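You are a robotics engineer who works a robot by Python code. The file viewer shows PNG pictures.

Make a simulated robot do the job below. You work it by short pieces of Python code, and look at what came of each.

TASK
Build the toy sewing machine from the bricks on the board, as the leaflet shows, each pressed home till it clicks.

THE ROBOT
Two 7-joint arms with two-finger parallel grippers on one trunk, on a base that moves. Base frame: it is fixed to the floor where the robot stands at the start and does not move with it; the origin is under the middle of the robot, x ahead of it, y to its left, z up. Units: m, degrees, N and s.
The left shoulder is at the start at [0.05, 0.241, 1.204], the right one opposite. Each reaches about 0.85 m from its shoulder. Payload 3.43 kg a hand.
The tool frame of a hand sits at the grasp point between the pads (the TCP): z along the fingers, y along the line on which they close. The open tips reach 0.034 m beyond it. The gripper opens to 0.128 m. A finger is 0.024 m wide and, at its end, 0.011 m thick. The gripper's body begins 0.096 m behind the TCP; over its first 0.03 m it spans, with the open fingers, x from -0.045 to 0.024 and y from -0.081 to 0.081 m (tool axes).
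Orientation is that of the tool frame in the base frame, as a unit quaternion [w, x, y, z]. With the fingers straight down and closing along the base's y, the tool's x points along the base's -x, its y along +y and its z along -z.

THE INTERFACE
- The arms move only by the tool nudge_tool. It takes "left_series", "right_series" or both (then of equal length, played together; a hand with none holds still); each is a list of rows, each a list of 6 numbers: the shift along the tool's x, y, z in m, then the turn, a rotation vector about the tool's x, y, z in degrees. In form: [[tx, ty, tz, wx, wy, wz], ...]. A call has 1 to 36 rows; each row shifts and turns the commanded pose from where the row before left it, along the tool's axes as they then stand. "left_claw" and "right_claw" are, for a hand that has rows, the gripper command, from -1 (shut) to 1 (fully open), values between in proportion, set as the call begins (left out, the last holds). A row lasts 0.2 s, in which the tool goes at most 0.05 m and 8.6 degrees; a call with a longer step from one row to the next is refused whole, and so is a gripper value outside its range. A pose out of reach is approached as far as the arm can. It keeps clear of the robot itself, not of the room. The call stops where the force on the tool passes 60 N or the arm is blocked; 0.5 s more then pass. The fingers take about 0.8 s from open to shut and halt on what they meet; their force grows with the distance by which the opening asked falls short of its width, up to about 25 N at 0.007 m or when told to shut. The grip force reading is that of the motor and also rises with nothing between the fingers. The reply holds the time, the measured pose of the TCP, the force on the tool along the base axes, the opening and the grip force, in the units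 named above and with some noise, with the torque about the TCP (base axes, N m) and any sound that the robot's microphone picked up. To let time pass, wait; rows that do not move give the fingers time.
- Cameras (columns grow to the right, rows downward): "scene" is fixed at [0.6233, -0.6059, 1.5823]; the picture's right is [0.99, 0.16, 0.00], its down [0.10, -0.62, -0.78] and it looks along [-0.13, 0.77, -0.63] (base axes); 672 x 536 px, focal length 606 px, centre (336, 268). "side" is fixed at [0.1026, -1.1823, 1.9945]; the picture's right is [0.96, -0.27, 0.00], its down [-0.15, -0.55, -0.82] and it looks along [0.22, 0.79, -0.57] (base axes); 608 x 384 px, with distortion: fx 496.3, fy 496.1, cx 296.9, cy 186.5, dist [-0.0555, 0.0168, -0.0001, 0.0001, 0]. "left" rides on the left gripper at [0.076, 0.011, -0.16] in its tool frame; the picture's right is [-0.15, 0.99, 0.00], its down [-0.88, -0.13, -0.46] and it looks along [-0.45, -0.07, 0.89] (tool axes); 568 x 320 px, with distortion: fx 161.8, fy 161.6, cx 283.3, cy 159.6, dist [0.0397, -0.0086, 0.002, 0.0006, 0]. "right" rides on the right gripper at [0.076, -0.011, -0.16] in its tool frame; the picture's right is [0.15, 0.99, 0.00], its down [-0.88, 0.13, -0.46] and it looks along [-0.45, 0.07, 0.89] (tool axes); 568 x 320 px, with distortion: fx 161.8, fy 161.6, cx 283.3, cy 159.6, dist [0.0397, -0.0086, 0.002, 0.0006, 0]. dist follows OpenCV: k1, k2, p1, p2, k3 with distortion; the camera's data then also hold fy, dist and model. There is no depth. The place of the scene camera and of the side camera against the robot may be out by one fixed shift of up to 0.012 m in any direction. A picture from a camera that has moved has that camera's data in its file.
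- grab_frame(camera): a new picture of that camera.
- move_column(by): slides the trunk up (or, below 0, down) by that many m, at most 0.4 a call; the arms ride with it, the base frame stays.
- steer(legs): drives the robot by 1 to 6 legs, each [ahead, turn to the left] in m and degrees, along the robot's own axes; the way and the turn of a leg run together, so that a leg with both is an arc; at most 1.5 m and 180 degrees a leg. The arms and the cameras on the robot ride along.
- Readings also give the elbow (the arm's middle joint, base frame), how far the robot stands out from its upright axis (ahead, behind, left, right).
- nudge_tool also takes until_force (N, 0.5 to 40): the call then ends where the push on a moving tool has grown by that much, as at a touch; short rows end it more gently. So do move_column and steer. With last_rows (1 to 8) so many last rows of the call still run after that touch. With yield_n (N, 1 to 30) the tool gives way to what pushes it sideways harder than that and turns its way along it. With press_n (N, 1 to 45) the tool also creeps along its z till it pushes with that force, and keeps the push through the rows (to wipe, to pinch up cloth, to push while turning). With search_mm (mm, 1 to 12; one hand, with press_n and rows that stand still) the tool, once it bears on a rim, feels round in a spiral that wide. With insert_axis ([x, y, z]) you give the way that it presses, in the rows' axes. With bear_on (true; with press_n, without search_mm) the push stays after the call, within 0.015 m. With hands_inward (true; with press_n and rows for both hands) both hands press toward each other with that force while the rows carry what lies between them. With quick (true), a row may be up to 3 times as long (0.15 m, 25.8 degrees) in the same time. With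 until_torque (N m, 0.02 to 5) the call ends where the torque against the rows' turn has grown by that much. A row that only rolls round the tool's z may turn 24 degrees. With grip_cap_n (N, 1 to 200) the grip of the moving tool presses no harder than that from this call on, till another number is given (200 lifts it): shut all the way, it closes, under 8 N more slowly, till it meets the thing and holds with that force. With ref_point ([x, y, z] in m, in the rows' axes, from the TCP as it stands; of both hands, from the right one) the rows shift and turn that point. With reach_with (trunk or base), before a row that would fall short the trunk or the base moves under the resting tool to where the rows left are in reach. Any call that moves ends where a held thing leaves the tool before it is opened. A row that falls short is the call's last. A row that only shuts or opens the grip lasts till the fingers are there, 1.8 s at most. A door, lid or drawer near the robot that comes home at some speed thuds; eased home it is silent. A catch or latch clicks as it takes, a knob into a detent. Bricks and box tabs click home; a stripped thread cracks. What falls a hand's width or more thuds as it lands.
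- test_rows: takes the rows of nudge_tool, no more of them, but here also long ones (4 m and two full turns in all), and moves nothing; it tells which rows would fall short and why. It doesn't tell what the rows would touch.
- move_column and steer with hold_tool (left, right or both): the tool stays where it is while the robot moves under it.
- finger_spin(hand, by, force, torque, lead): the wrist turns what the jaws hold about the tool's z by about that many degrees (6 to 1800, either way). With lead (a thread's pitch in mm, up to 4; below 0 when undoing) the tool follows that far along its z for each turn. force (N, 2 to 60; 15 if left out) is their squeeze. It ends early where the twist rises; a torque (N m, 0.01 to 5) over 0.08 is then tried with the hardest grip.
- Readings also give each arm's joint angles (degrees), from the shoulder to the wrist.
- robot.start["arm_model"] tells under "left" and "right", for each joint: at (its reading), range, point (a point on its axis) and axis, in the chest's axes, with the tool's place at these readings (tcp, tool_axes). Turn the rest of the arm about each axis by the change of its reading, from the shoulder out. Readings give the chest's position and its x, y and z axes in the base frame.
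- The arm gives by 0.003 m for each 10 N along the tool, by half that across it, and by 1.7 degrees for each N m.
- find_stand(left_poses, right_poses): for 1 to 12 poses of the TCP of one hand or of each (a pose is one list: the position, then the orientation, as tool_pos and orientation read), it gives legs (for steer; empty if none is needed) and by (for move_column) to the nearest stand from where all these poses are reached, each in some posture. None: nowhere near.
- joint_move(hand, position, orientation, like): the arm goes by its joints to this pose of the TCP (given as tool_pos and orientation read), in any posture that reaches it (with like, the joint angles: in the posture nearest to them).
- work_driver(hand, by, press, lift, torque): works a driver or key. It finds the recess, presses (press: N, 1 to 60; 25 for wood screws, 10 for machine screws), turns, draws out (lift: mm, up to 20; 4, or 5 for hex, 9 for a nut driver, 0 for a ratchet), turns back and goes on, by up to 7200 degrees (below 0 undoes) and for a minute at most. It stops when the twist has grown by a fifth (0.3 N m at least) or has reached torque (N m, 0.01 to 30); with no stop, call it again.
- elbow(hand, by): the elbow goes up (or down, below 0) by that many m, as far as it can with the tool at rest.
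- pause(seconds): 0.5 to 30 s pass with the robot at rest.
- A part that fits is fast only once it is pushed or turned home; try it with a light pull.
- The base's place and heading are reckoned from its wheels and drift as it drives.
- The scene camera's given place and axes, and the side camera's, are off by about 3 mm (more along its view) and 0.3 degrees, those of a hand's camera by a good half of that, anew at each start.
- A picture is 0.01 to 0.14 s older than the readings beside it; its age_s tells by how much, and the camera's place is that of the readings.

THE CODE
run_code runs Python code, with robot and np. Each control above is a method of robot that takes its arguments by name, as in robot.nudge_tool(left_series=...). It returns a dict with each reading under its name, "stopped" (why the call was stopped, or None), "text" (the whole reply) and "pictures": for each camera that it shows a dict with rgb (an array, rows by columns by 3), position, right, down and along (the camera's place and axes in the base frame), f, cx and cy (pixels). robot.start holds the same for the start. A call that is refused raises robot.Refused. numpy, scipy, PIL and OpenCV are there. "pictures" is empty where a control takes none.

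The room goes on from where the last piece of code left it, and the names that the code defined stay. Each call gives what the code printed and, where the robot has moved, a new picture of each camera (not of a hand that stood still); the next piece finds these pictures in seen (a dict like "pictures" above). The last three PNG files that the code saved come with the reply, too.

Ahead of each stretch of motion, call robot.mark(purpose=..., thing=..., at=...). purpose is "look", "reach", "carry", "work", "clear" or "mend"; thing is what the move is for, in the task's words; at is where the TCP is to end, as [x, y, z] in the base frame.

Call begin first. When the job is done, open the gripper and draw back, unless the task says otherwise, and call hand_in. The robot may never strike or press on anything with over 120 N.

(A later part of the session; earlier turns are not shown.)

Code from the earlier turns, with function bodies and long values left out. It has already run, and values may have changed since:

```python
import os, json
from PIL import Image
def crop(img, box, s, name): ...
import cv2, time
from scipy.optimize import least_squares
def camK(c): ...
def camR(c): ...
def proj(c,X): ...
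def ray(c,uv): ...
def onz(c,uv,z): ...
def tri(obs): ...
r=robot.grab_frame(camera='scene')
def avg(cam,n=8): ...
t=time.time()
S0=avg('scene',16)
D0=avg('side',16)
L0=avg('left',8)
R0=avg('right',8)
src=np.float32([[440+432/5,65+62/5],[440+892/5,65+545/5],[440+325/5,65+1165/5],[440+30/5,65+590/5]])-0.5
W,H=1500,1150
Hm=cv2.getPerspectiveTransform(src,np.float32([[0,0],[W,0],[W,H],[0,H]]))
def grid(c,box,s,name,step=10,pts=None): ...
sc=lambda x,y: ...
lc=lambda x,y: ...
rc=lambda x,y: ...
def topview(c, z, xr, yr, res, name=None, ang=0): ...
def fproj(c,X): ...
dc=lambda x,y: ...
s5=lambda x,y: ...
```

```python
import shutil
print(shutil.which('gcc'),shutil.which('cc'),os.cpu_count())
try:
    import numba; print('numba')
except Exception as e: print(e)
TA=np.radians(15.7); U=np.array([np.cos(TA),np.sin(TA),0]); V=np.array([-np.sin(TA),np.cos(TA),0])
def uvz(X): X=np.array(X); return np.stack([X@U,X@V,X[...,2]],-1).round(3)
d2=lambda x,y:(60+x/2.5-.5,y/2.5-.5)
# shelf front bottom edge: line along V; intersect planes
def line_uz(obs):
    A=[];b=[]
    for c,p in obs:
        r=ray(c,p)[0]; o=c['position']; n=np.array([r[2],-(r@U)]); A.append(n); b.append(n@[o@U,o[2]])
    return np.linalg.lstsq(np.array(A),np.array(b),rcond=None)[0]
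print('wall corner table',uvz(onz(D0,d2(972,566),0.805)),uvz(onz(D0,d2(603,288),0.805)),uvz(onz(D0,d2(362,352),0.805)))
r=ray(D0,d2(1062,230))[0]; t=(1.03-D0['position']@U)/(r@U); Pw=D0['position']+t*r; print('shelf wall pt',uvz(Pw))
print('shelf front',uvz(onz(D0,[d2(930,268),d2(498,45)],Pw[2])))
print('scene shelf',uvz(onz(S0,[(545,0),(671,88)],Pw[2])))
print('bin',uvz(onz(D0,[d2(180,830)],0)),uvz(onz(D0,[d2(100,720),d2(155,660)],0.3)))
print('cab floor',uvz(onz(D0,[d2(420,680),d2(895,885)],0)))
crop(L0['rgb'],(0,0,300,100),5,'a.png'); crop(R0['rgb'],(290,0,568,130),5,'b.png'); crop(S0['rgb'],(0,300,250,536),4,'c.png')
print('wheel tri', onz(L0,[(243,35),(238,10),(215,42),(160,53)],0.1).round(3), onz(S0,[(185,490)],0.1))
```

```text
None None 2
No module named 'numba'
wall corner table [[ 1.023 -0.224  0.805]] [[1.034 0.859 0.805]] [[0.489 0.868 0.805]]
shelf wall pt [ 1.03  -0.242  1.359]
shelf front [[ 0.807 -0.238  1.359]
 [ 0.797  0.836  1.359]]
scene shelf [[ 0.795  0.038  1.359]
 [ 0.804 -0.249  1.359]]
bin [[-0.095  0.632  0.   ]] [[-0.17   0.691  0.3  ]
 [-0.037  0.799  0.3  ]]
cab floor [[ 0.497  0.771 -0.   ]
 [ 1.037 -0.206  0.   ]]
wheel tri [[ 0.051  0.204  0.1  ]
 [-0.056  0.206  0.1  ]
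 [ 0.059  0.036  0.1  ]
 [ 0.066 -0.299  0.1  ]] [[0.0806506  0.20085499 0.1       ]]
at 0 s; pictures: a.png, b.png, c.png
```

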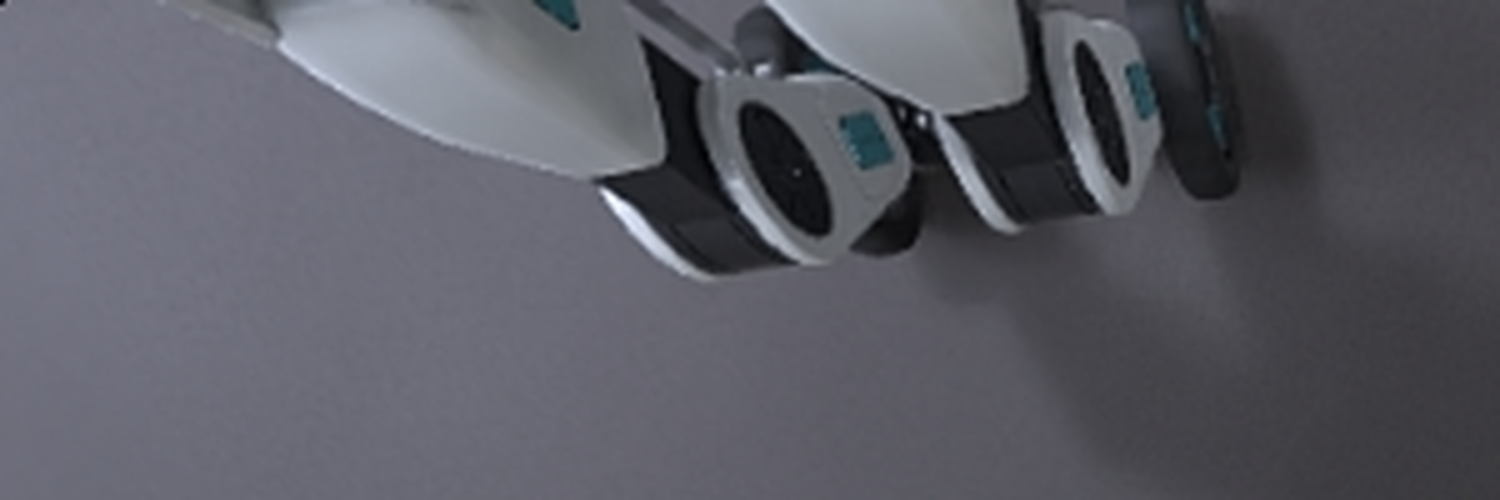

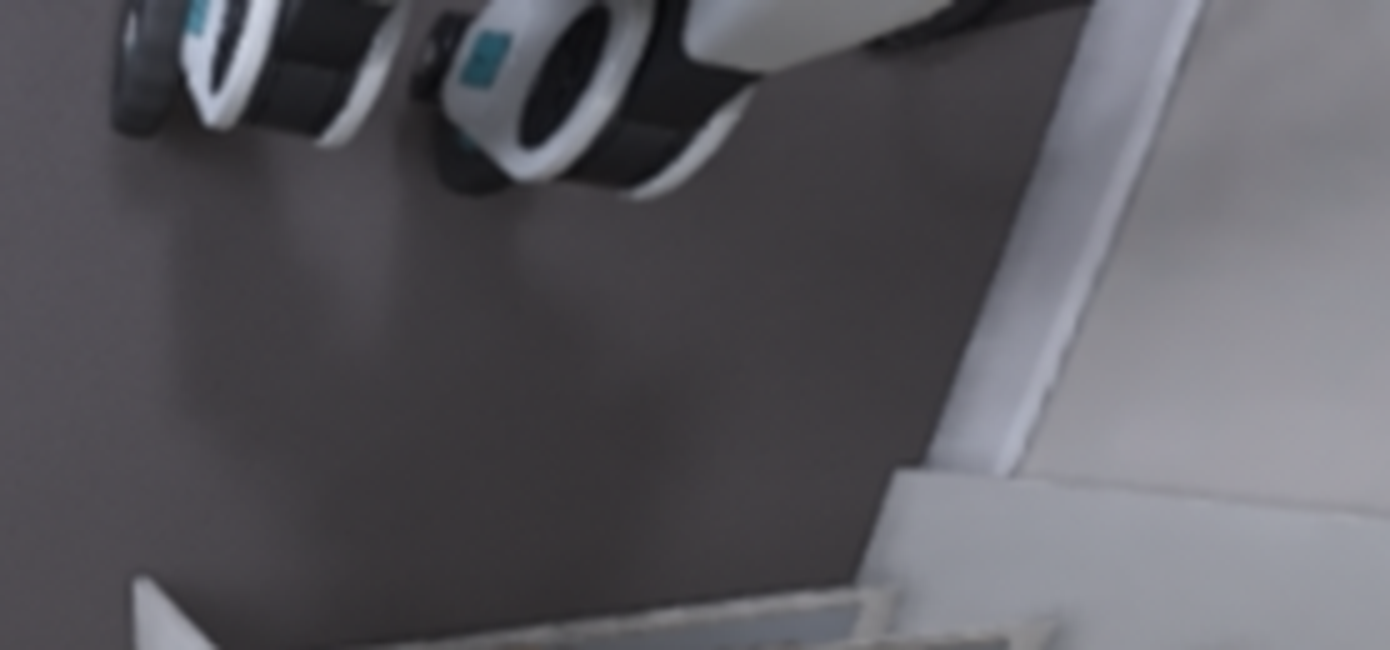

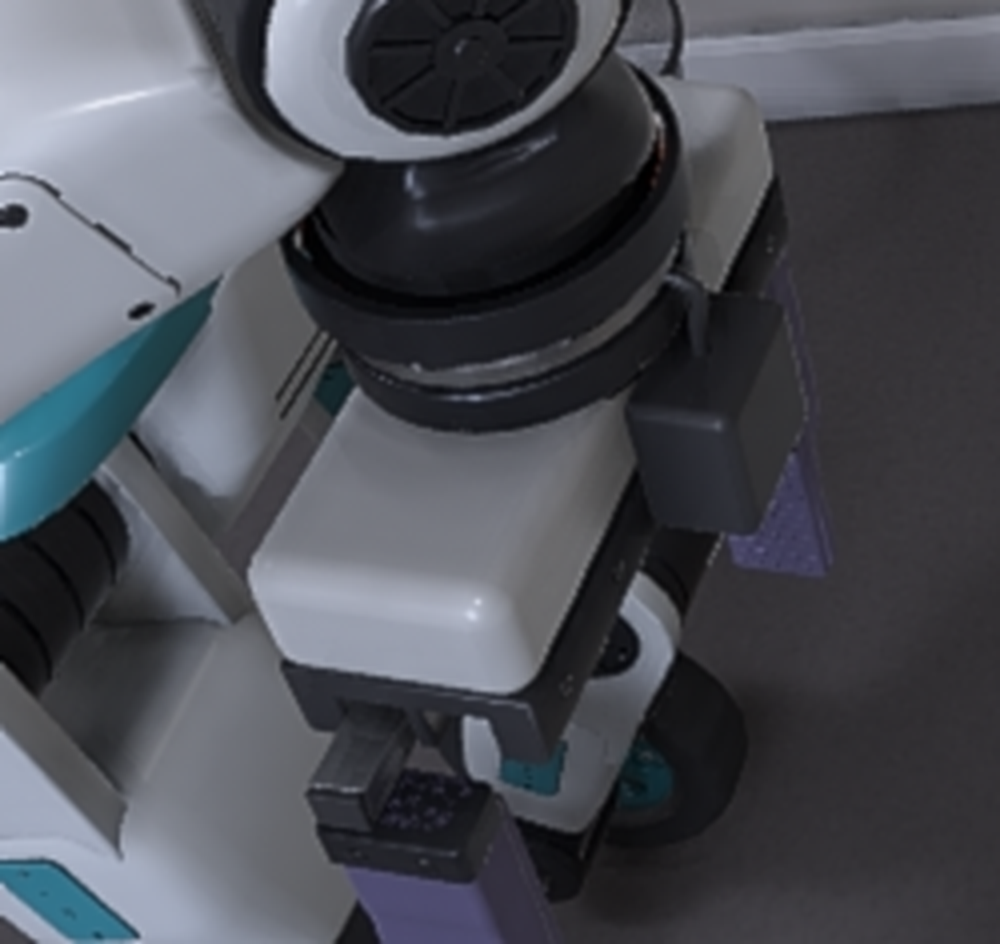

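```python
lib=r'''
import numpy as np, cv2
from PIL import Image, ImageDraw
from scipy.spatial.transform import Rotation as Rot
G=dict(p=0.016,hb=0.0192,hp=0.0064,h0=0.0032,sr=0.0048,sh=0.0036,gap=0.0001,rr=0.0079,lip=0.0034)
def camK(c):
    K=np.array([[c['f'],0,c['cx']],[0,c.get('fy',c['f']),c['cy']],[0,0,1.]]); d=np.array(c.get('dist',np.zeros(5)),float); return K,d
def camR(c):
    M=np.array([c['right'],c['down'],c['along']],float); u,s,vt=np.linalg.svd(M); return u@vt
def fproj(c,X,R=None):
    X=np.atleast_2d(np.array(X,float)); K,d=camK(c); Xc=(X-c['position'])@(camR(c) if R is None else R).T
    z=np.maximum(Xc[:,2],1e-3); x=Xc[:,0]/z;y=Xc[:,1]/z; r2=np.minimum(x*x+y*y,5.5)
    k=1+d[0]*r2+d[1]*r2*r2+d[4]*r2**3
    xd=x*k+2*d[2]*x*y+d[3]*(r2+2*x*x); yd=y*k+d[2]*(r2+2*y*y)+2*d[3]*x*y
    return np.c_[K[0,0]*xd+K[0,2],K[1,1]*yd+K[1,2]]
def Rz(a):
    a=np.radians(a); c,s=np.cos(a),np.sin(a); return np.array([[c,-s,0],[s,c,0],[0,0,1.]])
def TT(p,R=None):
    T=np.eye(4); T[:3,3]=p
    if R is not None: T[:3,:3]=Rz(R) if np.isscalar(R) else R
    return T
def ap(T,X): return np.asarray(X,float)@T[:3,:3].T+T[:3,3]
def height(k,g=G): return dict(brick=g['hb'],plate=g['hp'],round=g['hb'],slope=g['hb'],base=g['h0'])[k]
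NB=16
def seg(P,n):
    P=np.array(P,float); return np.concatenate([np.linspace(P[i],P[(i+1)%len(P)],n,endpoint=False) for i in range(len(P))])
def cyl(x,y,r,z0,z1,ks,kt,n=16):
    a=np.arange(n+1)*2*np.pi/n; r=r/np.sqrt(np.sinc(2/n)); C=np.c_[x+r*np.cos(a),y+r*np.sin(a)]; F=[]
    for i in range(n):
        m=(a[i]+a[i+1])/2
        F.append((np.array([[*C[i],z0],[*C[i+1],z0],[*C[i+1],z1],[*C[i],z1]]),np.array([np.cos(m),np.sin(m),0]),ks+i))
    F.append((np.c_[C[:-1],np.full(n,z1)],np.array([0,0,1.]),kt)); return F
# labels: 0 top,1-4 sides,5 slope,6 stud top,7 stud hole, 8..23 stud side, 24..39 round side
NL=40
def labbasis():
    B=np.zeros((NL,NB))
    for i in range(8): B[i,i]=1
    for i in range(16):
        m=(i+.5)*2*np.pi/16; B[8+i,8:11]=[1,np.cos(m),np.sin(m)]; B[24+i,11:16]=[1,np.cos(m),np.sin(m),np.cos(2*m),np.sin(2*m)]
    return B
LB=labbasis()
_cache={}
def geom(part,g=G):
    key=(part,tuple(g.values()))
    if key in _cache: return _cache[key]
    k,nx,ny=part; p=g['p']; h=height(k,g); a=nx*p/2-g['gap']; b=ny*p/2-g['gap']; n=3 if max(nx,ny)>2 else 1
    st=[((i-(nx-1)/2)*p,(j-(ny-1)/2)*p) for i in range(nx) for j in range(ny)]
    if k=='round':
        body=cyl(0,0,g['rr'],0,h,24,0); foot=body[-1][0]*[1,1,0]
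    else:
        foot=seg([[-a,-b,0],[a,-b,0],[a,b,0],[-a,b,0]],n)
        if k=='slope':   # low edge toward +x
            l=g['lip']; st=[s for s in st if s[0]<0]; nn=np.array([h-l,0,a]); nn/=np.linalg.norm(nn)
            body=[([[-a,-b,h],[0,-b,h],[0,b,h],[-a,b,h]],[0,0,1],0),([[0,-b,h],[a,-b,l],[a,b,l],[0,b,h]],nn,5),
                  ([[a,-b,0],[a,b,0],[a,b,l],[a,-b,l]],[1,0,0],1),([[-a,-b,0],[-a,b,0],[-a,b,h],[-a,-b,h]],[-1,0,0],2),
                  ([[-a,b,0],[a,b,0],[a,b,l],[0,b,h],[-a,b,h]],[0,1,0],3),([[-a,-b,0],[a,-b,0],[a,-b,l],[0,-b,h],[-a,-b,h]],[0,-1,0],4)]
        else:
            body=[([[-a,-b,h],[a,-b,h],[a,b,h],[-a,b,h]],[0,0,1],0),([[a,-b,0],[a,b,0],[a,b,h],[a,-b,h]],[1,0,0],1),([[-a,-b,0],[-a,b,0],[-a,b,h],[-a,-b,h]],[-1,0,0],2),
                  ([[-a,b,0],[a,b,0],[a,b,h],[-a,b,h]],[0,1,0],3),([[-a,-b,0],[a,-b,0],[a,-b,h],[-a,-b,h]],[0,-1,0],4)]
        body=[(seg(P,n),np.array(N,float),l) for P,N,l in body]
    groups=[body]
    for x,y in st:
        F=cyl(x,y,g['sr'],h,h+g['sh'],8,6)
        if g.get('hole',0)>0: F.append((cyl(x,y,g['hole'],h,h+g['sh'],8,6)[-1][0],np.array([0,0,1.]),7))
        groups.append(F)
    Vs=[];idx=[];Ns=[];P0=[];Ls=[];Gs=[];o=0
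    for gi,F in enumerate(groups):
        for P,N,l in F: Vs.append(P); idx.append((o,o+len(P))); o+=len(P); Ns.append(N); P0.append(P[0]); Ls.append(l); Gs.append(gi)
    out=dict(V=np.concatenate(Vs),idx=idx,N=np.array(Ns),P0=np.array(P0),L=Ls,G=np.array(Gs),foot=foot,st=np.array(st),h=h)
    if len(_cache)>300: _cache.clear()
    _cache[key]=out; return out
def render(c,items,roi,ss=5,g=G):
    """items: list of (part,T), drawn in order. label = 1+item*NL+face label"""
    x0,y0,x1,y1=roi; lab=np.zeros(((y1-y0)*ss,(x1-x0)*ss),np.uint16); R=camR(c)
    for ii,(part,T) in enumerate(items):
        m=geom(part,g); uv=fproj(c,ap(T,m['V']),R); q=np.round((((uv-[x0,y0])+.5)*ss-.5)*16).astype(np.int32)
        cl=(c['position']-T[:3,3])@T[:3,:3]; vis=((cl-m['P0'])*m['N']).sum(1)>0
        for f in np.nonzero(vis)[0]:
            a,b=m['idx'][f]; cv2.fillConvexPoly(lab,q[a:b],int(1+ii*NL+m['L'][f]),8,4)
    return lab
def psf(im,c):
    s,k=c.get('psf',(0.6,0.0)); a=cv2.GaussianBlur(im,(0,0),s)
    return a if k==0 else (1+k)*a-k*cv2.GaussianBlur(a,(0,0),1.3)
def basis(c,items,roi,ss=5,g=G,shadow=(0,)):
    import scipy.sparse as sp
    x0,y0,x1,y1=roi; H,W=y1-y0,x1-x0; lab=render(c,items,roi,ss,g)
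    pix=(np.arange(H*ss)[:,None]//ss*W+np.arange(W*ss)[None,:]//ss); n=1+NL*len(items)
    cnt=np.bincount((pix*n+lab).ravel(),minlength=H*W*n).reshape(H*W,n).astype(np.float32)/ss**2
    yy,xx=np.mgrid[-1:1:H*1j,-1:1:W*1j]; xx=xx.ravel();yy=yy.ravel(); bg=cnt[:,0]
    B=[bg,bg*xx,bg*yy,bg*xx*xx,bg*yy*yy,bg*xx*yy]; cov=[]
    for ii in range(len(items)):
        b=cnt[:,1+ii*NL:1+(ii+1)*NL]@LB; B+=list(b.T); f=cnt[:,1+ii*NL:1+(ii+1)*NL].sum(1); cov.append(f.reshape(H,W))
        if items[ii][0][1]*items[ii][0][2]>4: B+=[f*xx,f*yy]
    for ii in shadow:
        part,T=items[ii]; uv=fproj(c,ap(T,geom(part,g)['foot'])); m=np.zeros((H*2,W*2),np.float32)
        cv2.fillConvexPoly(m,np.round((((uv-[x0,y0])+.5)*2-.5)*16).astype(np.int32),1.,8,4); m=cv2.resize(m,(W,H),interpolation=cv2.INTER_AREA)
        mm=c['f']/np.linalg.norm(T[:3,3]-c['position'])*0.001
        for s in (2.5,7):
            b=cv2.GaussianBlur(m,(0,0),max(s*mm,.8)); B.append(b.ravel()*bg)
            if s>5: gy,gx=np.gradient(b); B+=[gx.ravel()*bg*5,gy.ravel()*bg*5]
    B=np.array(B,np.float32); B=np.array([psf(b.reshape(H,W),c).ravel() if b.any() else b for b in B]).T
    return B,cov
def mkroi(c,items,pad=6,g=G):
    uv=np.concatenate([fproj(c,ap(T,geom(p,g)['V'])) for p,T in items]); H,W=c['rgb'].shape[:2]
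    return (max(0,int(uv[:,0].min())-pad),max(0,int(uv[:,1].min())-pad),min(W,int(uv[:,0].max())+pad+2),min(H,int(uv[:,1].max())+pad+2))
class View:
    def __init__(s,c,items,focus=None,pad=6,mask=None,g=G,shadow=(0,),ss=5):
        s.c=c; focus=range(len(items)) if focus is None else focus; s.shadow=shadow; s.ss=ss
        s.roi=mkroi(c,[items[i] for i in focus],pad+2,g); x0,y0,x1,y1=s.roi
        s.I=np.asarray(c.get('f32',c['rgb']),np.float32)[y0:y1,x0:x1].reshape(-1,3)
        B,cov=basis(c,items,s.roi,ss,g,shadow); m=(sum(cov[i] for i in focus)>0).astype(np.uint8)
        m=cv2.dilate(m,cv2.getStructuringElement(cv2.MORPH_ELLIPSE,(2*pad+1,2*pad+1))).astype(np.float32)
        if mask is not None: m*=mask[y0:y1,x0:x1]
        if 'mask' in c: m*=c['mask'][y0:y1,x0:x1]
        s.w0=m.ravel(); s.w=s.w0.copy()
    def res(s,items,g=G,c=None,upd=False):
        B,_=basis(s.c if c is None else c,items,s.roi,s.ss,g,s.shadow); B=B.astype(float)
        for it in range(2 if upd else 1):
            Bw=B*s.w[:,None]; A=Bw.T@Bw+1e-3*np.eye(B.shape[1]); co=np.linalg.solve(A,Bw.T@(s.I*s.w[:,None])); M=B@co; r=s.I-M
            if upd:
                e=np.linalg.norm(r,axis=1); sc=max(2.5*np.median(e[s.w0>0]),12); s.w=s.w0/np.sqrt(np.sqrt(1+(e/sc)**2)); s.M=M; s.rms=np.sqrt((e[s.w0>0]**2).mean()/3)
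        return (r*s.w[:,None])[s.w0>0].ravel()
    def pic(s,k=6):
        x0,y0,x1,y1=s.roi; sh=(y1-y0,x1-x0,3); m=(s.w0>0).reshape(sh[:2])[...,None]
        a=np.hstack([s.I.reshape(sh),s.M.reshape(sh)*m,(128+2*(s.I-s.M)).reshape(sh)*m]); return cv2.resize(np.clip(a,0,255).astype(np.uint8),None,fx=k,fy=k,interpolation=cv2.INTER_CUBIC)
def gn(fun,x,step,iters=8,tol=0.03,prior=None):
    x=np.array(x,float); step=np.array(step,float); x00=x.copy(); Pm=np.zeros(len(x)) if prior is None else (step/np.array(prior))**2
    for it in range(iters):
        r=fun(x,True); J=np.stack([(fun(x+e,False)-fun(x-e,False))/2 for e in np.diag(step)],1); s2=(r@r)/len(r)*4
        A=J.T@J+np.diag(Pm*s2+1e-6); d=-np.linalg.solve(A,J.T@r+Pm*s2*(x-x00)/step); d*=min(1,5/np.abs(d).max())
        cost=lambda y,rr:rr@rr+s2*(Pm*((y-x00)/step)**2).sum()
        best=(cost(x,r),0)
        for a in (1,2.,0.4):
            y=x+a*d*step; cc=cost(y,fun(y,False))
            if cc<best[0]: best=(cc,a)
            elif best[1]: break
        x=x+best[1]*d*step
        if np.abs(best[1]*d).max()<tol: break
    fun(x,True); return x,np.sqrt(np.diag(np.linalg.inv(A))*s2)*step
def sheet(ims,name,W=1500):
    x=y=h=0; pos=[]
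    for im in ims:
        if x+im.shape[1]>W and x>0: x=0;y+=h+4;h=0
        pos.append((x,y)); x+=im.shape[1]+4; h=max(h,im.shape[0])
    out=np.zeros((y+h,max(p[0]+im.shape[1] for p,im in zip(pos,ims)),3),np.uint8)
    for (x,y),im in zip(pos,ims): out[y:y+im.shape[0],x:x+im.shape[1]]=im
    Image.fromarray(out).save(name)
'''
open('lib.py','w').write(lib); exec(lib)
PARTS=dict(base=('base',10,6),tealA=('brick',4,2),tealB=('brick',4,2),blue=('brick',2,2),yellow=('brick',2,2),redp=('plate',2,2),whiteA=('brick',2,2),whiteB=('brick',2,2),pink=('plate',4,2),
 k1=('round',1,1),k2=('round',1,1),k3=('round',1,1),k4=('round',1,1),black=('brick',3,2),teal2=('brick',2,2),long=('brick',8,2),tealp=('plate',4,2),slA=('slope',2,2),slB=('slope',2,2),yr=('round',1,1),rr=('round',1,1),green=('brick',2,2))
init=dict(base=(517,745,-70),tealA=(582,483,-77),tealB=(768,930,17),blue=(325,825,8),yellow=(108,251,8),redp=(351,265,22),whiteA=(590,948,-25),whiteB=(368,406,-5),pink=(421,122,-52),
 k1=(836,1000,0),k2=(782,1070,0),k3=(440,495,0),k4=(447,66,0),black=(236,683,-35),teal2=(465,205,50),long=(565,288,-80),tealp=(215,168,12),slA=(336,162,-40),slB=(126,323,-76),yr=(467,545,0),rr=(226,582,0),green=(218,268,10))
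ZB=0.812
S0['psf']=(0.6,0.5)
PS={};ims=[]
t=time.time()
for n,(x,y,a) in init.items():
    p=PARTS[n]; X=onz(S0,sc(x,y),ZB+height(p[0])/2+.001)[0]; x0=[X[0],X[1],a]
    for rep in range(2):
        it=lambda x:[(p,TT([x[0],x[1],ZB],x[2] if len(x)>2 else 0))]
        v=View(S0,it(x0),pad=3)
        if p[0]=='round': x0=list(x0[:2])
        x0,sd=gn(lambda x,u:v.res(it(x),upd=u),x0,[.0007,.0007,2 if p[1]<8 else .5][:len(x0)],iters=6)
    PS[n]=list(x0)+[0]*(3-len(x0)); ims.append(v.pic(4)); print(n,np.round(x0,4),uvz([x0[0],x0[1],0])[:2],round(v.rms,1))
print(time.time()-t); sheet(ims,'a.png')
```

```text
base [  0.6385   0.2458 -70.2221] [0.681 0.064] 13.7
tealA [  0.661    0.4424 -80.5905] [0.756 0.247] 8.8
tealB [ 0.7513  0.1347 14.6893] [ 0.76  -0.074] 10.1
blue [0.5578 0.1674 5.285 ] [0.582 0.01 ] 7.4
yellow [ 0.3713  0.6329 10.2523] [0.529 0.509] 8.2
redp [ 0.5162  0.6529 27.3406] [0.674 0.489] 8.0
whiteA [  0.678    0.1114 -27.3783] [ 0.683 -0.076] 12.4
whiteB [ 0.5432  0.4955 -7.8369] [0.657 0.33 ] 12.6
pink [  0.5421   0.8378 -50.8296] [0.749 0.66 ] 7.5
k1 [0.7784 0.1006] [ 0.777 -0.114] 10.4
k2 [0.7559 0.0589] [ 0.744 -0.148] 8.0
k3 [0.5887 0.4214] [0.681 0.246] 8.0
k4 [0.5532 0.9097] [0.779 0.726] 7.3
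black [  0.5046   0.2566 -27.9316] [0.555 0.11 ] 7.6
teal2 [ 0.5794  0.7235 44.0627] [0.754 0.54 ] 8.0
long [  0.6427   0.6361 -81.4391] [0.791 0.438] 14.2
tealp [ 0.4171  0.7566 18.3465] [0.606 0.616] 5.9
slA [  0.494    0.7683 -25.7412] [0.683 0.606] 5.8
slB [  0.3946   0.5617 -64.7625] [0.532 0.434] 8.1
yr [0.6058 0.3811] [0.686 0.203] 8.1
rr [0.489  0.3307] [0.56  0.186] 6.6
green [ 0.4396  0.6249 17.5397] [0.592 0.483] 6.4
3.4247961044311523
at 0 s; pictures: a.png
```

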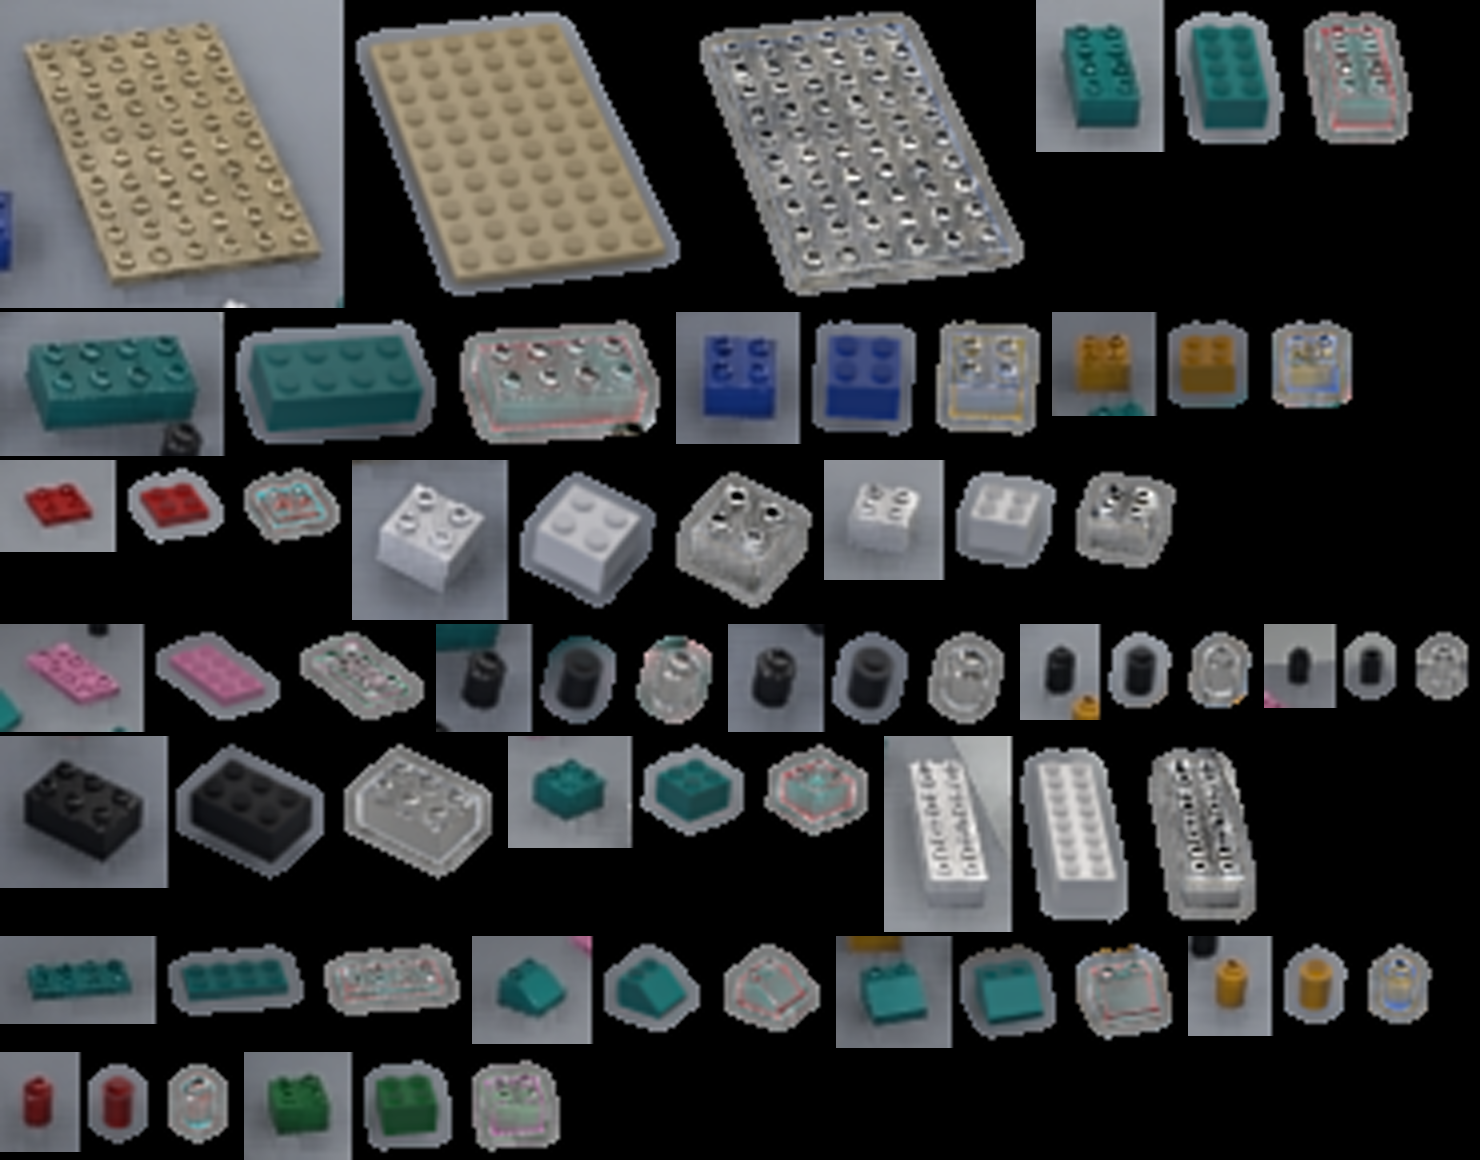

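```python
L0['psf']=(0.6,0.3); R0['psf']=(1.0,0); D0['psf']=(0.6,0.5)
def fit_loose(c,n,x0,z,pad=3,reps=2,g=G,mask=None):
    p=PARTS[n]; px=np.linalg.norm(np.array([x0[0],x0[1],z])-c['position'])/c['f']
    it=lambda x:[(p,TT([x[0],x[1],z],x[2] if len(x)>2 else 0))]
    x0=list(x0[:2]) if p[0]=='round' else list(x0)
    for rep in range(reps):
        v=View(c,it(x0),pad=pad,g=g,mask=mask)
        x0,sd=gn(lambda x,u:v.res(it(x),g,upd=u),x0,[.35*px,.35*px,np.degrees(.5*px/(p[1]*.008))][:len(x0)],iters=7)
    return np.array(list(x0)+[0]*(3-len(x0))),v,sd
obs=[];ims=[]
for n in PS: obs.append(('S',n,fproj(S0,[*PS[n][:2],ZB+height(PARTS[n][0])*.7])[0]))
for cn,c,names,off in [('L',L0,['yellow','green','slB','slA','tealp','pink','k4','whiteB','k3','yr','rr','black'],(0,-.013)),('R',R0,['blue','black','rr','yr','k3','tealA','base','whiteB'],(0,-.013)),('D',D0,['yellow','green','slB','slA','pink','k4','teal2','redp','k3','rr','black','tealB','k1','k2'],(0,0))]:
    for n in names:
        x,v,sd=fit_loose(c,n,np.array(PS[n])+[*off,0],ZB,reps=3); ims.append(v.pic(4)); print(cn,n,((x-PS[n])*[1000,1000,1]).round(1),round(v.rms,1))
        obs.append((cn,n,fproj(c,[*x[:2],ZB+height(PARTS[n][0])*.7])[0]))
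sheet(ims,'a.png')
names=list(PS); CAM=dict(S=S0,L=L0,R=R0,D=D0)
def adj(c,d):
    c=dict(c); Rm=Rot.from_rotvec(d[3:6]).as_matrix(); c['position']=c['position']+d[:3]
    for k in('right','down','along'): c[k]=Rm@c[k]
    return c
def f(x):
    z=x[0]; sh=x[1:4]; d=x[4:28].reshape(4,6); P=x[28:].reshape(-1,2); r=[]
    cs={k:adj(CAM[k],d[i]+(np.r_[sh,0,0,0] if k in'SD' else 0)) for i,k in enumerate('SDLR')}
    for cn,n,uv in obs: r+=list((fproj(cs[cn],[*P[names.index(n)],z+height(PARTS[n][0])*.7])[0]-uv)/0.2)
    r+=list(sh/0.007); r+=list((d/np.array([[.003]*3+[.005]*3]*2+[[.0017]*3+[.003]*3]*2)).ravel()); return np.array(r)
s=least_squares(f,np.r_[ZB,np.zeros(27),np.array([PS[n][:2] for n in names]).ravel()],loss='soft_l1',x_scale=.001)
print(s.x[:4].round(4),s.x[4:28].reshape(4,6).round(4),np.abs(s.fun).max(),np.sqrt(np.diag(np.linalg.inv(s.jac.T@s.jac)))[:4])
dS=s.x[4:10]+np.r_[s.x[1:4],0,0,0]; dD=s.x[10:16]+np.r_[s.x[1:4],0,0,0]; ZB1=s.x[0]
P1={n:np.r_[s.x[28:].reshape(-1,2)[i],PS[n][2]] for i,n in enumerate(names)}
for n in P1: print(n,P1[n].round(4),uvz([*P1[n][:2],0])[:2])
```

```text
L yellow [-3.8 -9.3  0.3] 9.5
L green [ -3.5 -10.1   2.1] 7.6
L slB [ -2.5 -11.5   0.2] 7.4
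L slA [ -3.2 -12.3  -1.6] 7.5
L tealp [ -2.7 -11.3  -0.4] 7.8
L pink [ -3.2 -13.8  -1.1] 9.0
L k4 [ -2.7 -15.7   0. ] 9.5
L whiteB [  2.5 -11.1  -2.5] 17.5
L k3 [ -0.8 -12.3   0. ] 11.5
L yr [ -0.2 -12.9   0. ] 10.0
L rr [  0.4 -11.6   0. ] 9.4
L black [-7.3 -6.6 -0.3] 7.6
R blue [ -5.  -16.7  -2.4] 4.9
R black [ -2.7 -18.7   1.3] 4.6
R rr [  1.1 -14.2   0. ] 3.9
R yr [ -3.1 -20.1   0. ] 3.4
R k3 [  0.  -17.8   0. ] 4.2
R tealA [ -6.4 -24.4  -1.3] 6.7
R base [ -2.6 -14.7  -0.3] 12.4
R whiteB [ -1.4 -15.2  -8.4] 7.3
D yellow [ 6.  -3.2 -4.7] 7.3
D green [ 7.  -3.3 -1. ] 6.6
D slB [ 7.2 -3.8  1.2] 8.0
D slA [ 8.5 -3.4 -1.3] 5.3
D pink [ 5.1 -1.5  2.7] 9.3
D k4 [ 7.5 -0.2  0. ] 9.4
D teal2 [ 7.3 -6.3  2.6] 5.8
D redp [ 7.5 -4.6 -0.8] 6.0
D k3 [5.5 0.5 0. ] 7.2
D rr [5.2 0.3 0. ] 4.8
D black [ 4.6 -3.3  1.7] 17.8
D tealB [ 2.8 -4.9 -1.2] 14.5
D k1 [1.8 0.6 0. ] 17.3
D k2 [1.6 0.4 0. ] 15.9
[ 8.129e-01  4.000e-04 -6.400e-03  2.300e-03] [[-0.0002  0.0015 -0.0033 -0.003   0.0084 -0.002 ]
 [ 0.0003 -0.0032  0.0055 -0.0024  0.0061  0.0017]
 [ 0.0005 -0.0014 -0.0024  0.0024  0.0007 -0.0033]
 [-0.0005  0.0022  0.0018  0.0005 -0.0007  0.003 ]] 9.291785421869605 [0.00347494 0.00427922 0.00573799 0.00531878]
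base [  0.6339   0.2342 -70.2221] [0.674 0.054]
tealA [  0.6566   0.4272 -80.5905] [0.748 0.234]
tealB [ 0.7458  0.1219 14.6893] [ 0.751 -0.084]
blue [0.5535 0.1564 5.285 ] [0.575 0.001]
yellow [ 0.3683  0.6214 10.2523] [0.523 0.499]
redp [ 0.5134  0.6376 27.3406] [0.667 0.475]
whiteA [  0.673    0.0998 -27.3783] [ 0.675 -0.086]
whiteB [ 0.5399  0.4828 -7.8369] [0.65  0.319]
pink [  0.5391   0.8206 -50.8296] [0.741 0.644]
k1 [0.7725 0.0883 0.    ] [ 0.768 -0.124]
k2 [0.7501 0.0472 0.    ] [ 0.735 -0.158]
k3 [0.5852 0.4079 0.    ] [0.674 0.234]
k4 [0.5507 0.8903 0.    ] [0.771 0.708]
black [  0.5008   0.2453 -27.9316] [0.548 0.101]
teal2 [ 0.5764  0.7062 44.0627] [0.746 0.524]
long [  0.6389   0.6194 -81.4391] [0.783 0.423]
tealp [ 0.4149  0.7425 18.3465] [0.6   0.603]
slA [  0.4914   0.7529 -25.7412] [0.677 0.592]
slB [  0.3921   0.5486 -64.7625] [0.526 0.422]
yr [0.6019 0.3673 0.    ] [0.679 0.191]
rr [0.4859 0.3194 0.    ] [0.554 0.176]
green [ 0.4367  0.6123 17.5397] [0.586 0.471]
at 0 s; pictures: a.png
```

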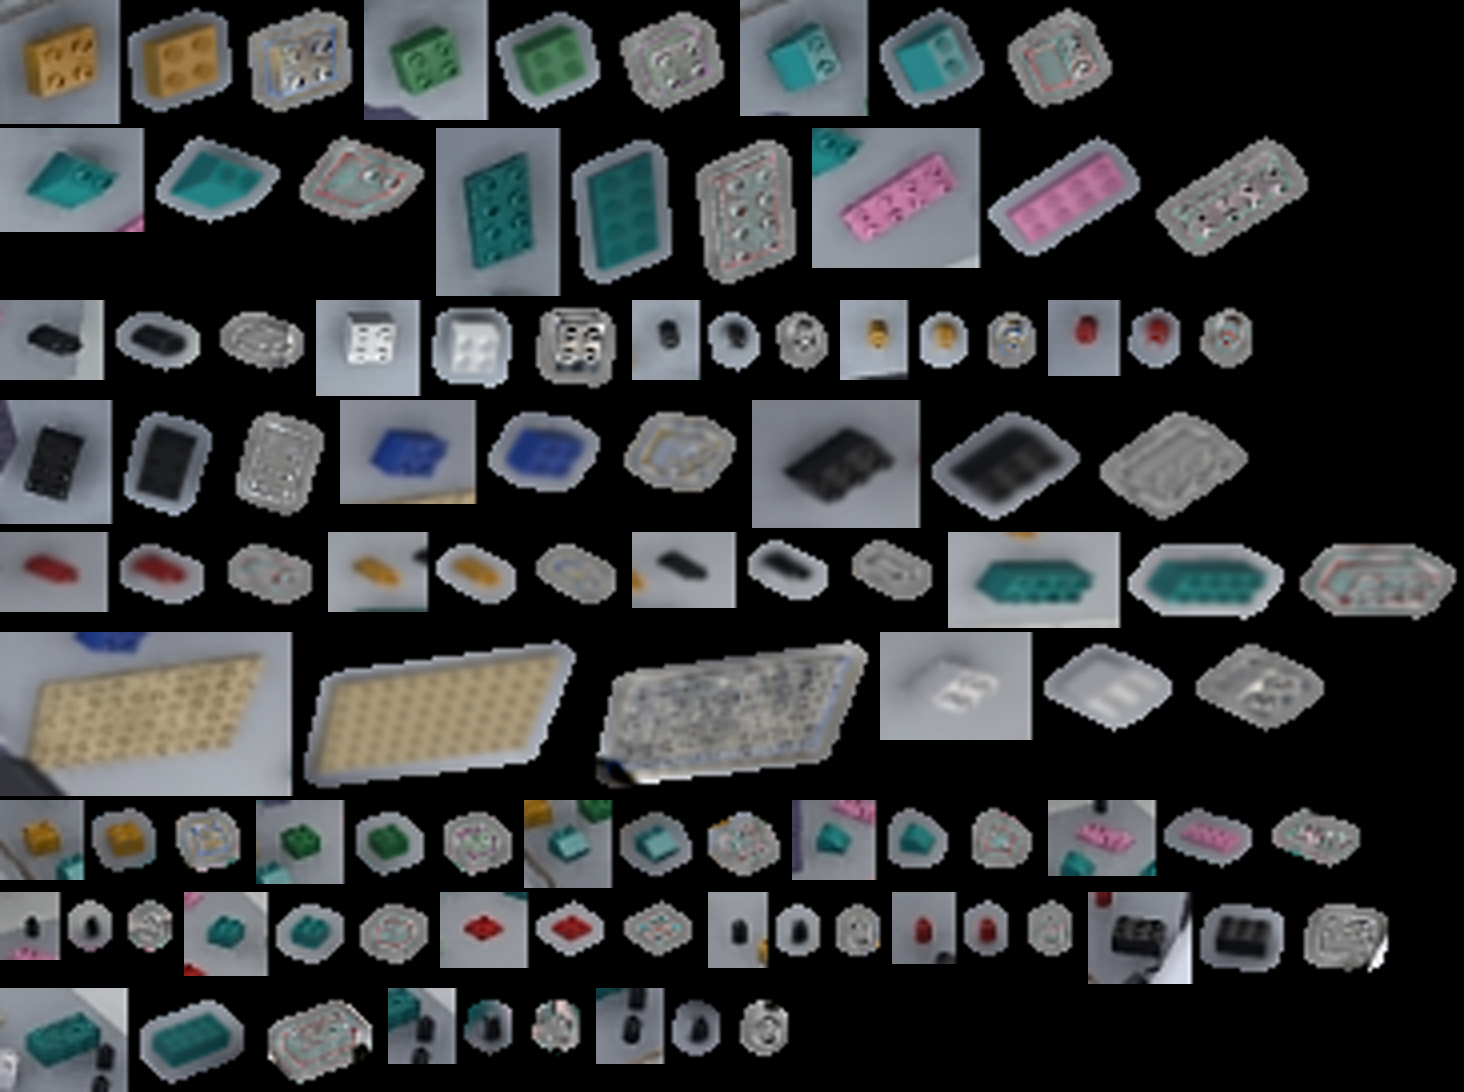

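```python
AM=robot.start['arm_model']
def fk(h,q,full=False):
    m=AM[h]; T=np.eye(4); pts=[];axs=[]
    for i in range(7):
        a=np.array(m['axis'][i]);a/=np.linalg.norm(a); p=np.array(m['point'][i]); pts.append(ap(T,p)); axs.append(T[:3,:3]@a)
        R=Rot.from_rotvec(a*np.radians(q[i]-m['at'][i])).as_matrix(); T=T@TT(p-R@p,R)
    Tt=T@TT(m['tcp'],np.array(m['tool_axes']).T)
    return (Tt,np.array(pts),np.array(axs)) if full else Tt
for h in AM:
    for q4 in (2,15,30,45):
        q=list(AM[h]['at']); q[3]=q4; _,p,_=fk(h,q,True); print(h,q4,np.linalg.norm(p[5]-p[1]).round(4))
    T,p,a=fk(h,[0]*7,True); print(T.round(2),p.round(3),a.round(2))
DN=np.diag([-1.,1,-1])
def RT(psi): return Rz(psi)@DN
def ik(h,T,q0,it=60):
    q=np.array(q0,float); rg=np.array(AM[h]['range']); mid=rg.mean(1); half=(rg[:,1]-rg[:,0])/2
    for k in range(it):
        Tc,p,a=fk(h,q,True); e=np.r_[T[:3,3]-Tc[:3,3],Rot.from_matrix(T[:3,:3]@Tc[:3,:3].T).as_rotvec()*.3]
        J=np.r_[np.cross(a,Tc[:3,3]-p).T,a.T*.3]; Ji=J.T@np.linalg.inv(J@J.T+1e-4*np.eye(6))
        g=-((q-mid)/half)**5*0.2; d=Ji@e+(np.eye(7)-Ji@J)@g*(k<it-8); d*=min(1,.25/np.abs(d).max()); q=np.clip(q+np.degrees(d),rg[:,0],rg[:,1])
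    return q,np.linalg.norm(e),p[3]
TM=TT([*P1['base'][:2],ZB1],P1['base'][2])
def cell(cx,cy,z=0): return ap(TM,[(cx-5)*.016,(cy-3)*.016,z])
Lpts=[np.r_[P1[n][:2],ZB1+.036] for n in ['tealA','yellow','redp','whiteB','pink','k3','k4','teal2','long','tealp','slA','slB']]+[cell(7,1,.06),cell(8,4,.08),cell(8,4,.17)]
Rpts=[np.r_[P1[n][:2],ZB1+.036] for n in ['tealB','blue','whiteA','k1','k2','black','rr','yr']]+[cell(1.5,4.5,.08),cell(4,4,.18)]
for u in (.22,.25,.27):
  for v in (.12,.16,.2):
    for hd in (0,8,16):
        c=u*U+v*V; out=[]
        for s,pts in((1,Lpts),(-1,Rpts)):
            sh=c+Rz(hd)@[.052,.241*s,0]+[0,0,1.2036]; d=np.linalg.norm(np.array(pts)+[0,0,.236]-sh,axis=1); out+=[d.min(),d.max(),d.argmax()]
        print(u,v,hd,np.round(out,3))
```

```text
left 2 0.6106
left 15 0.61
left 30 0.5996
left 45 0.5789
[[-1.    0.    0.    0.05]
 [ 0.    1.    0.    0.24]
 [-0.    0.   -1.   -0.85]
 [ 0.    0.    0.    1.  ]] [[ 0.05   0.177  0.   ]
 [ 0.05   0.241  0.   ]
 [ 0.05   0.241 -0.093]
 [ 0.07   0.241 -0.31 ]
 [ 0.05   0.241 -0.406]
 [ 0.05   0.241 -0.61 ]
 [ 0.05   0.241 -0.665]] [[ 0. -1.  0.]
 [ 1.  0.  0.]
 [-0.  0.  1.]
 [-0. -1.  0.]
 [-0. -0.  1.]
 [-0. -1. -0.]
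 [-0. -0.  1.]]
right 2 0.6106
right 15 0.61
right 30 0.5995
right 45 0.5789
[[-1.    0.   -0.    0.05]
 [ 0.    1.    0.   -0.24]
 [ 0.    0.   -1.   -0.85]
 [ 0.    0.    0.    1.  ]] [[ 0.05  -0.177  0.   ]
 [ 0.05  -0.241  0.   ]
 [ 0.05  -0.241 -0.093]
 [ 0.07  -0.241 -0.31 ]
 [ 0.05  -0.241 -0.406]
 [ 0.05  -0.241 -0.61 ]
 [ 0.05  -0.241 -0.665]] [[ 0. -1.  0.]
 [-1.  0. -0.]
 [-0.  0. -1.]
 [ 0. -1. -0.]
 [-0.  0. -1.]
 [-0. -1. -0.]
 [-0.  0. -1.]]
0.22 0.12 0 [0.24  0.584 6.    0.409 0.582 7.   ]
0.22 0.12 8 [0.261 0.599 6.    0.378 0.555 7.   ]
0.22 0.12 16 [0.288 0.62  6.    0.346 0.525 7.   ]
0.22 0.16 0 [0.229 0.559 6.    0.398 0.576 3.   ]
0.22 0.16 8 [0.254 0.577 6.    0.367 0.543 3.   ]
0.22 0.16 16 [0.282 0.599 6.    0.334 0.51  3.   ]
0.22 0.2 0 [ 0.225  0.55  13.     0.392  0.58   3.   ]
0.22 0.2 8 [ 0.252  0.581 13.     0.359  0.547  3.   ]
0.22 0.2 16 [ 0.282  0.61  13.     0.327  0.515  3.   ]
0.25 0.12 0 [0.217 0.562 6.    0.382 0.558 7.   ]
0.25 0.12 8 [0.236 0.576 6.    0.352 0.531 7.   ]
0.25 0.12 16 [0.262 0.596 6.    0.321 0.502 7.   ]
0.25 0.16 0 [0.205 0.536 6.    0.371 0.547 3.   ]
0.25 0.16 8 [0.228 0.553 6.    0.339 0.514 3.   ]
0.25 0.16 16 [0.255 0.574 6.    0.308 0.481 3.   ]
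0.25 0.2 0 [ 0.2    0.531 13.     0.363  0.551  3.   ]
0.25 0.2 8 [ 0.226  0.561 13.     0.331  0.518  3.   ]
0.25 0.2 16 [ 0.255  0.59  13.     0.3    0.486  3.   ]
0.27 0.12 0 [0.202 0.548 6.    0.364 0.542 7.   ]
0.27 0.12 8 [0.221 0.561 6.    0.334 0.516 7.   ]
0.27 0.12 16 [0.245 0.581 6.    0.304 0.487 7.   ]
0.27 0.16 0 [0.189 0.521 6.    0.352 0.528 3.   ]
0.27 0.16 8 [0.211 0.537 6.    0.321 0.494 3.   ]
0.27 0.16 16 [0.238 0.558 6.    0.29  0.463 7.   ]
0.27 0.2 0 [ 0.184  0.519 13.     0.345  0.532  3.   ]
0.27 0.2 8 [ 0.209  0.549 13.     0.313  0.499  3.   ]
0.27 0.2 16 [ 0.238  0.577 13.     0.282  0.467  3.   ]
at 0 s; pictures: none, as the robot has not moved
```

```python
def Tof(r,h):
    q=r[h+'_orientation']; return TT(np.array(r[h+'_tool_pos']),Rot.from_quat([q[1],q[2],q[3],q[0]]).as_matrix())
def planeview(c,O,ex,ey,xr,yr,res):
    xs=np.arange(*xr,res); ys=np.arange(*yr,res); X,Y=np.meshgrid(xs,ys)
    uv=fproj(c,(O+X[...,None]*ex+Y[...,None]*ey).reshape(-1,3)).reshape(X.shape+(2,)).astype(np.float32)
    return cv2.remap(c['rgb'],uv[...,0],uv[...,1],cv2.INTER_CUBIC)
ims=[]
for h,c in(('left',L0),('right',R0)):
    T=Tof(robot.start,h); print(h,(c['position']-T[:3,3])@T[:3,:3], (camR(c)@T[:3,:3]).round(4))
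    im=planeview(c,ap(T,[.012,0,0]),T[:3,1],T[:3,2],(-.11,.11),(-.08,.045),.00015); im=np.clip(im*1.6,0,255).astype(np.uint8)
    for y in np.arange(-.11,.11,.01): cv2.line(im,(int((y+.11)/.00015),0),(int((y+.11)/.00015),im.shape[0]),(255,255,0) if abs(y)>.001 else (255,0,0),1)
    for z in np.arange(-.08,.045,.01): cv2.line(im,(0,int((z+.08)/.00015)),(im.shape[1],int((z+.08)/.00015)),(255,255,0) if abs(z)>.001 else (255,0,0),1)
    Image.fromarray(im).save(h+'.png')
crop(S0['rgb'],(215,0,325,170),6,'a.png')
```

```text
left [ 0.077   0.012  -0.1614] [[-1.476e-01  9.890e-01  5.000e-04]
 [-8.810e-01 -1.312e-01 -4.546e-01]
 [-4.496e-01 -6.760e-02  8.907e-01]]
right [ 0.0753546  -0.01150151 -0.1609    ] [[ 0.1478  0.989  -0.002 ]
 [-0.8806  0.1306 -0.4555]
 [-0.4502  0.0691  0.8902]]
at 0 s; pictures: left.png, right.png, a.png
```

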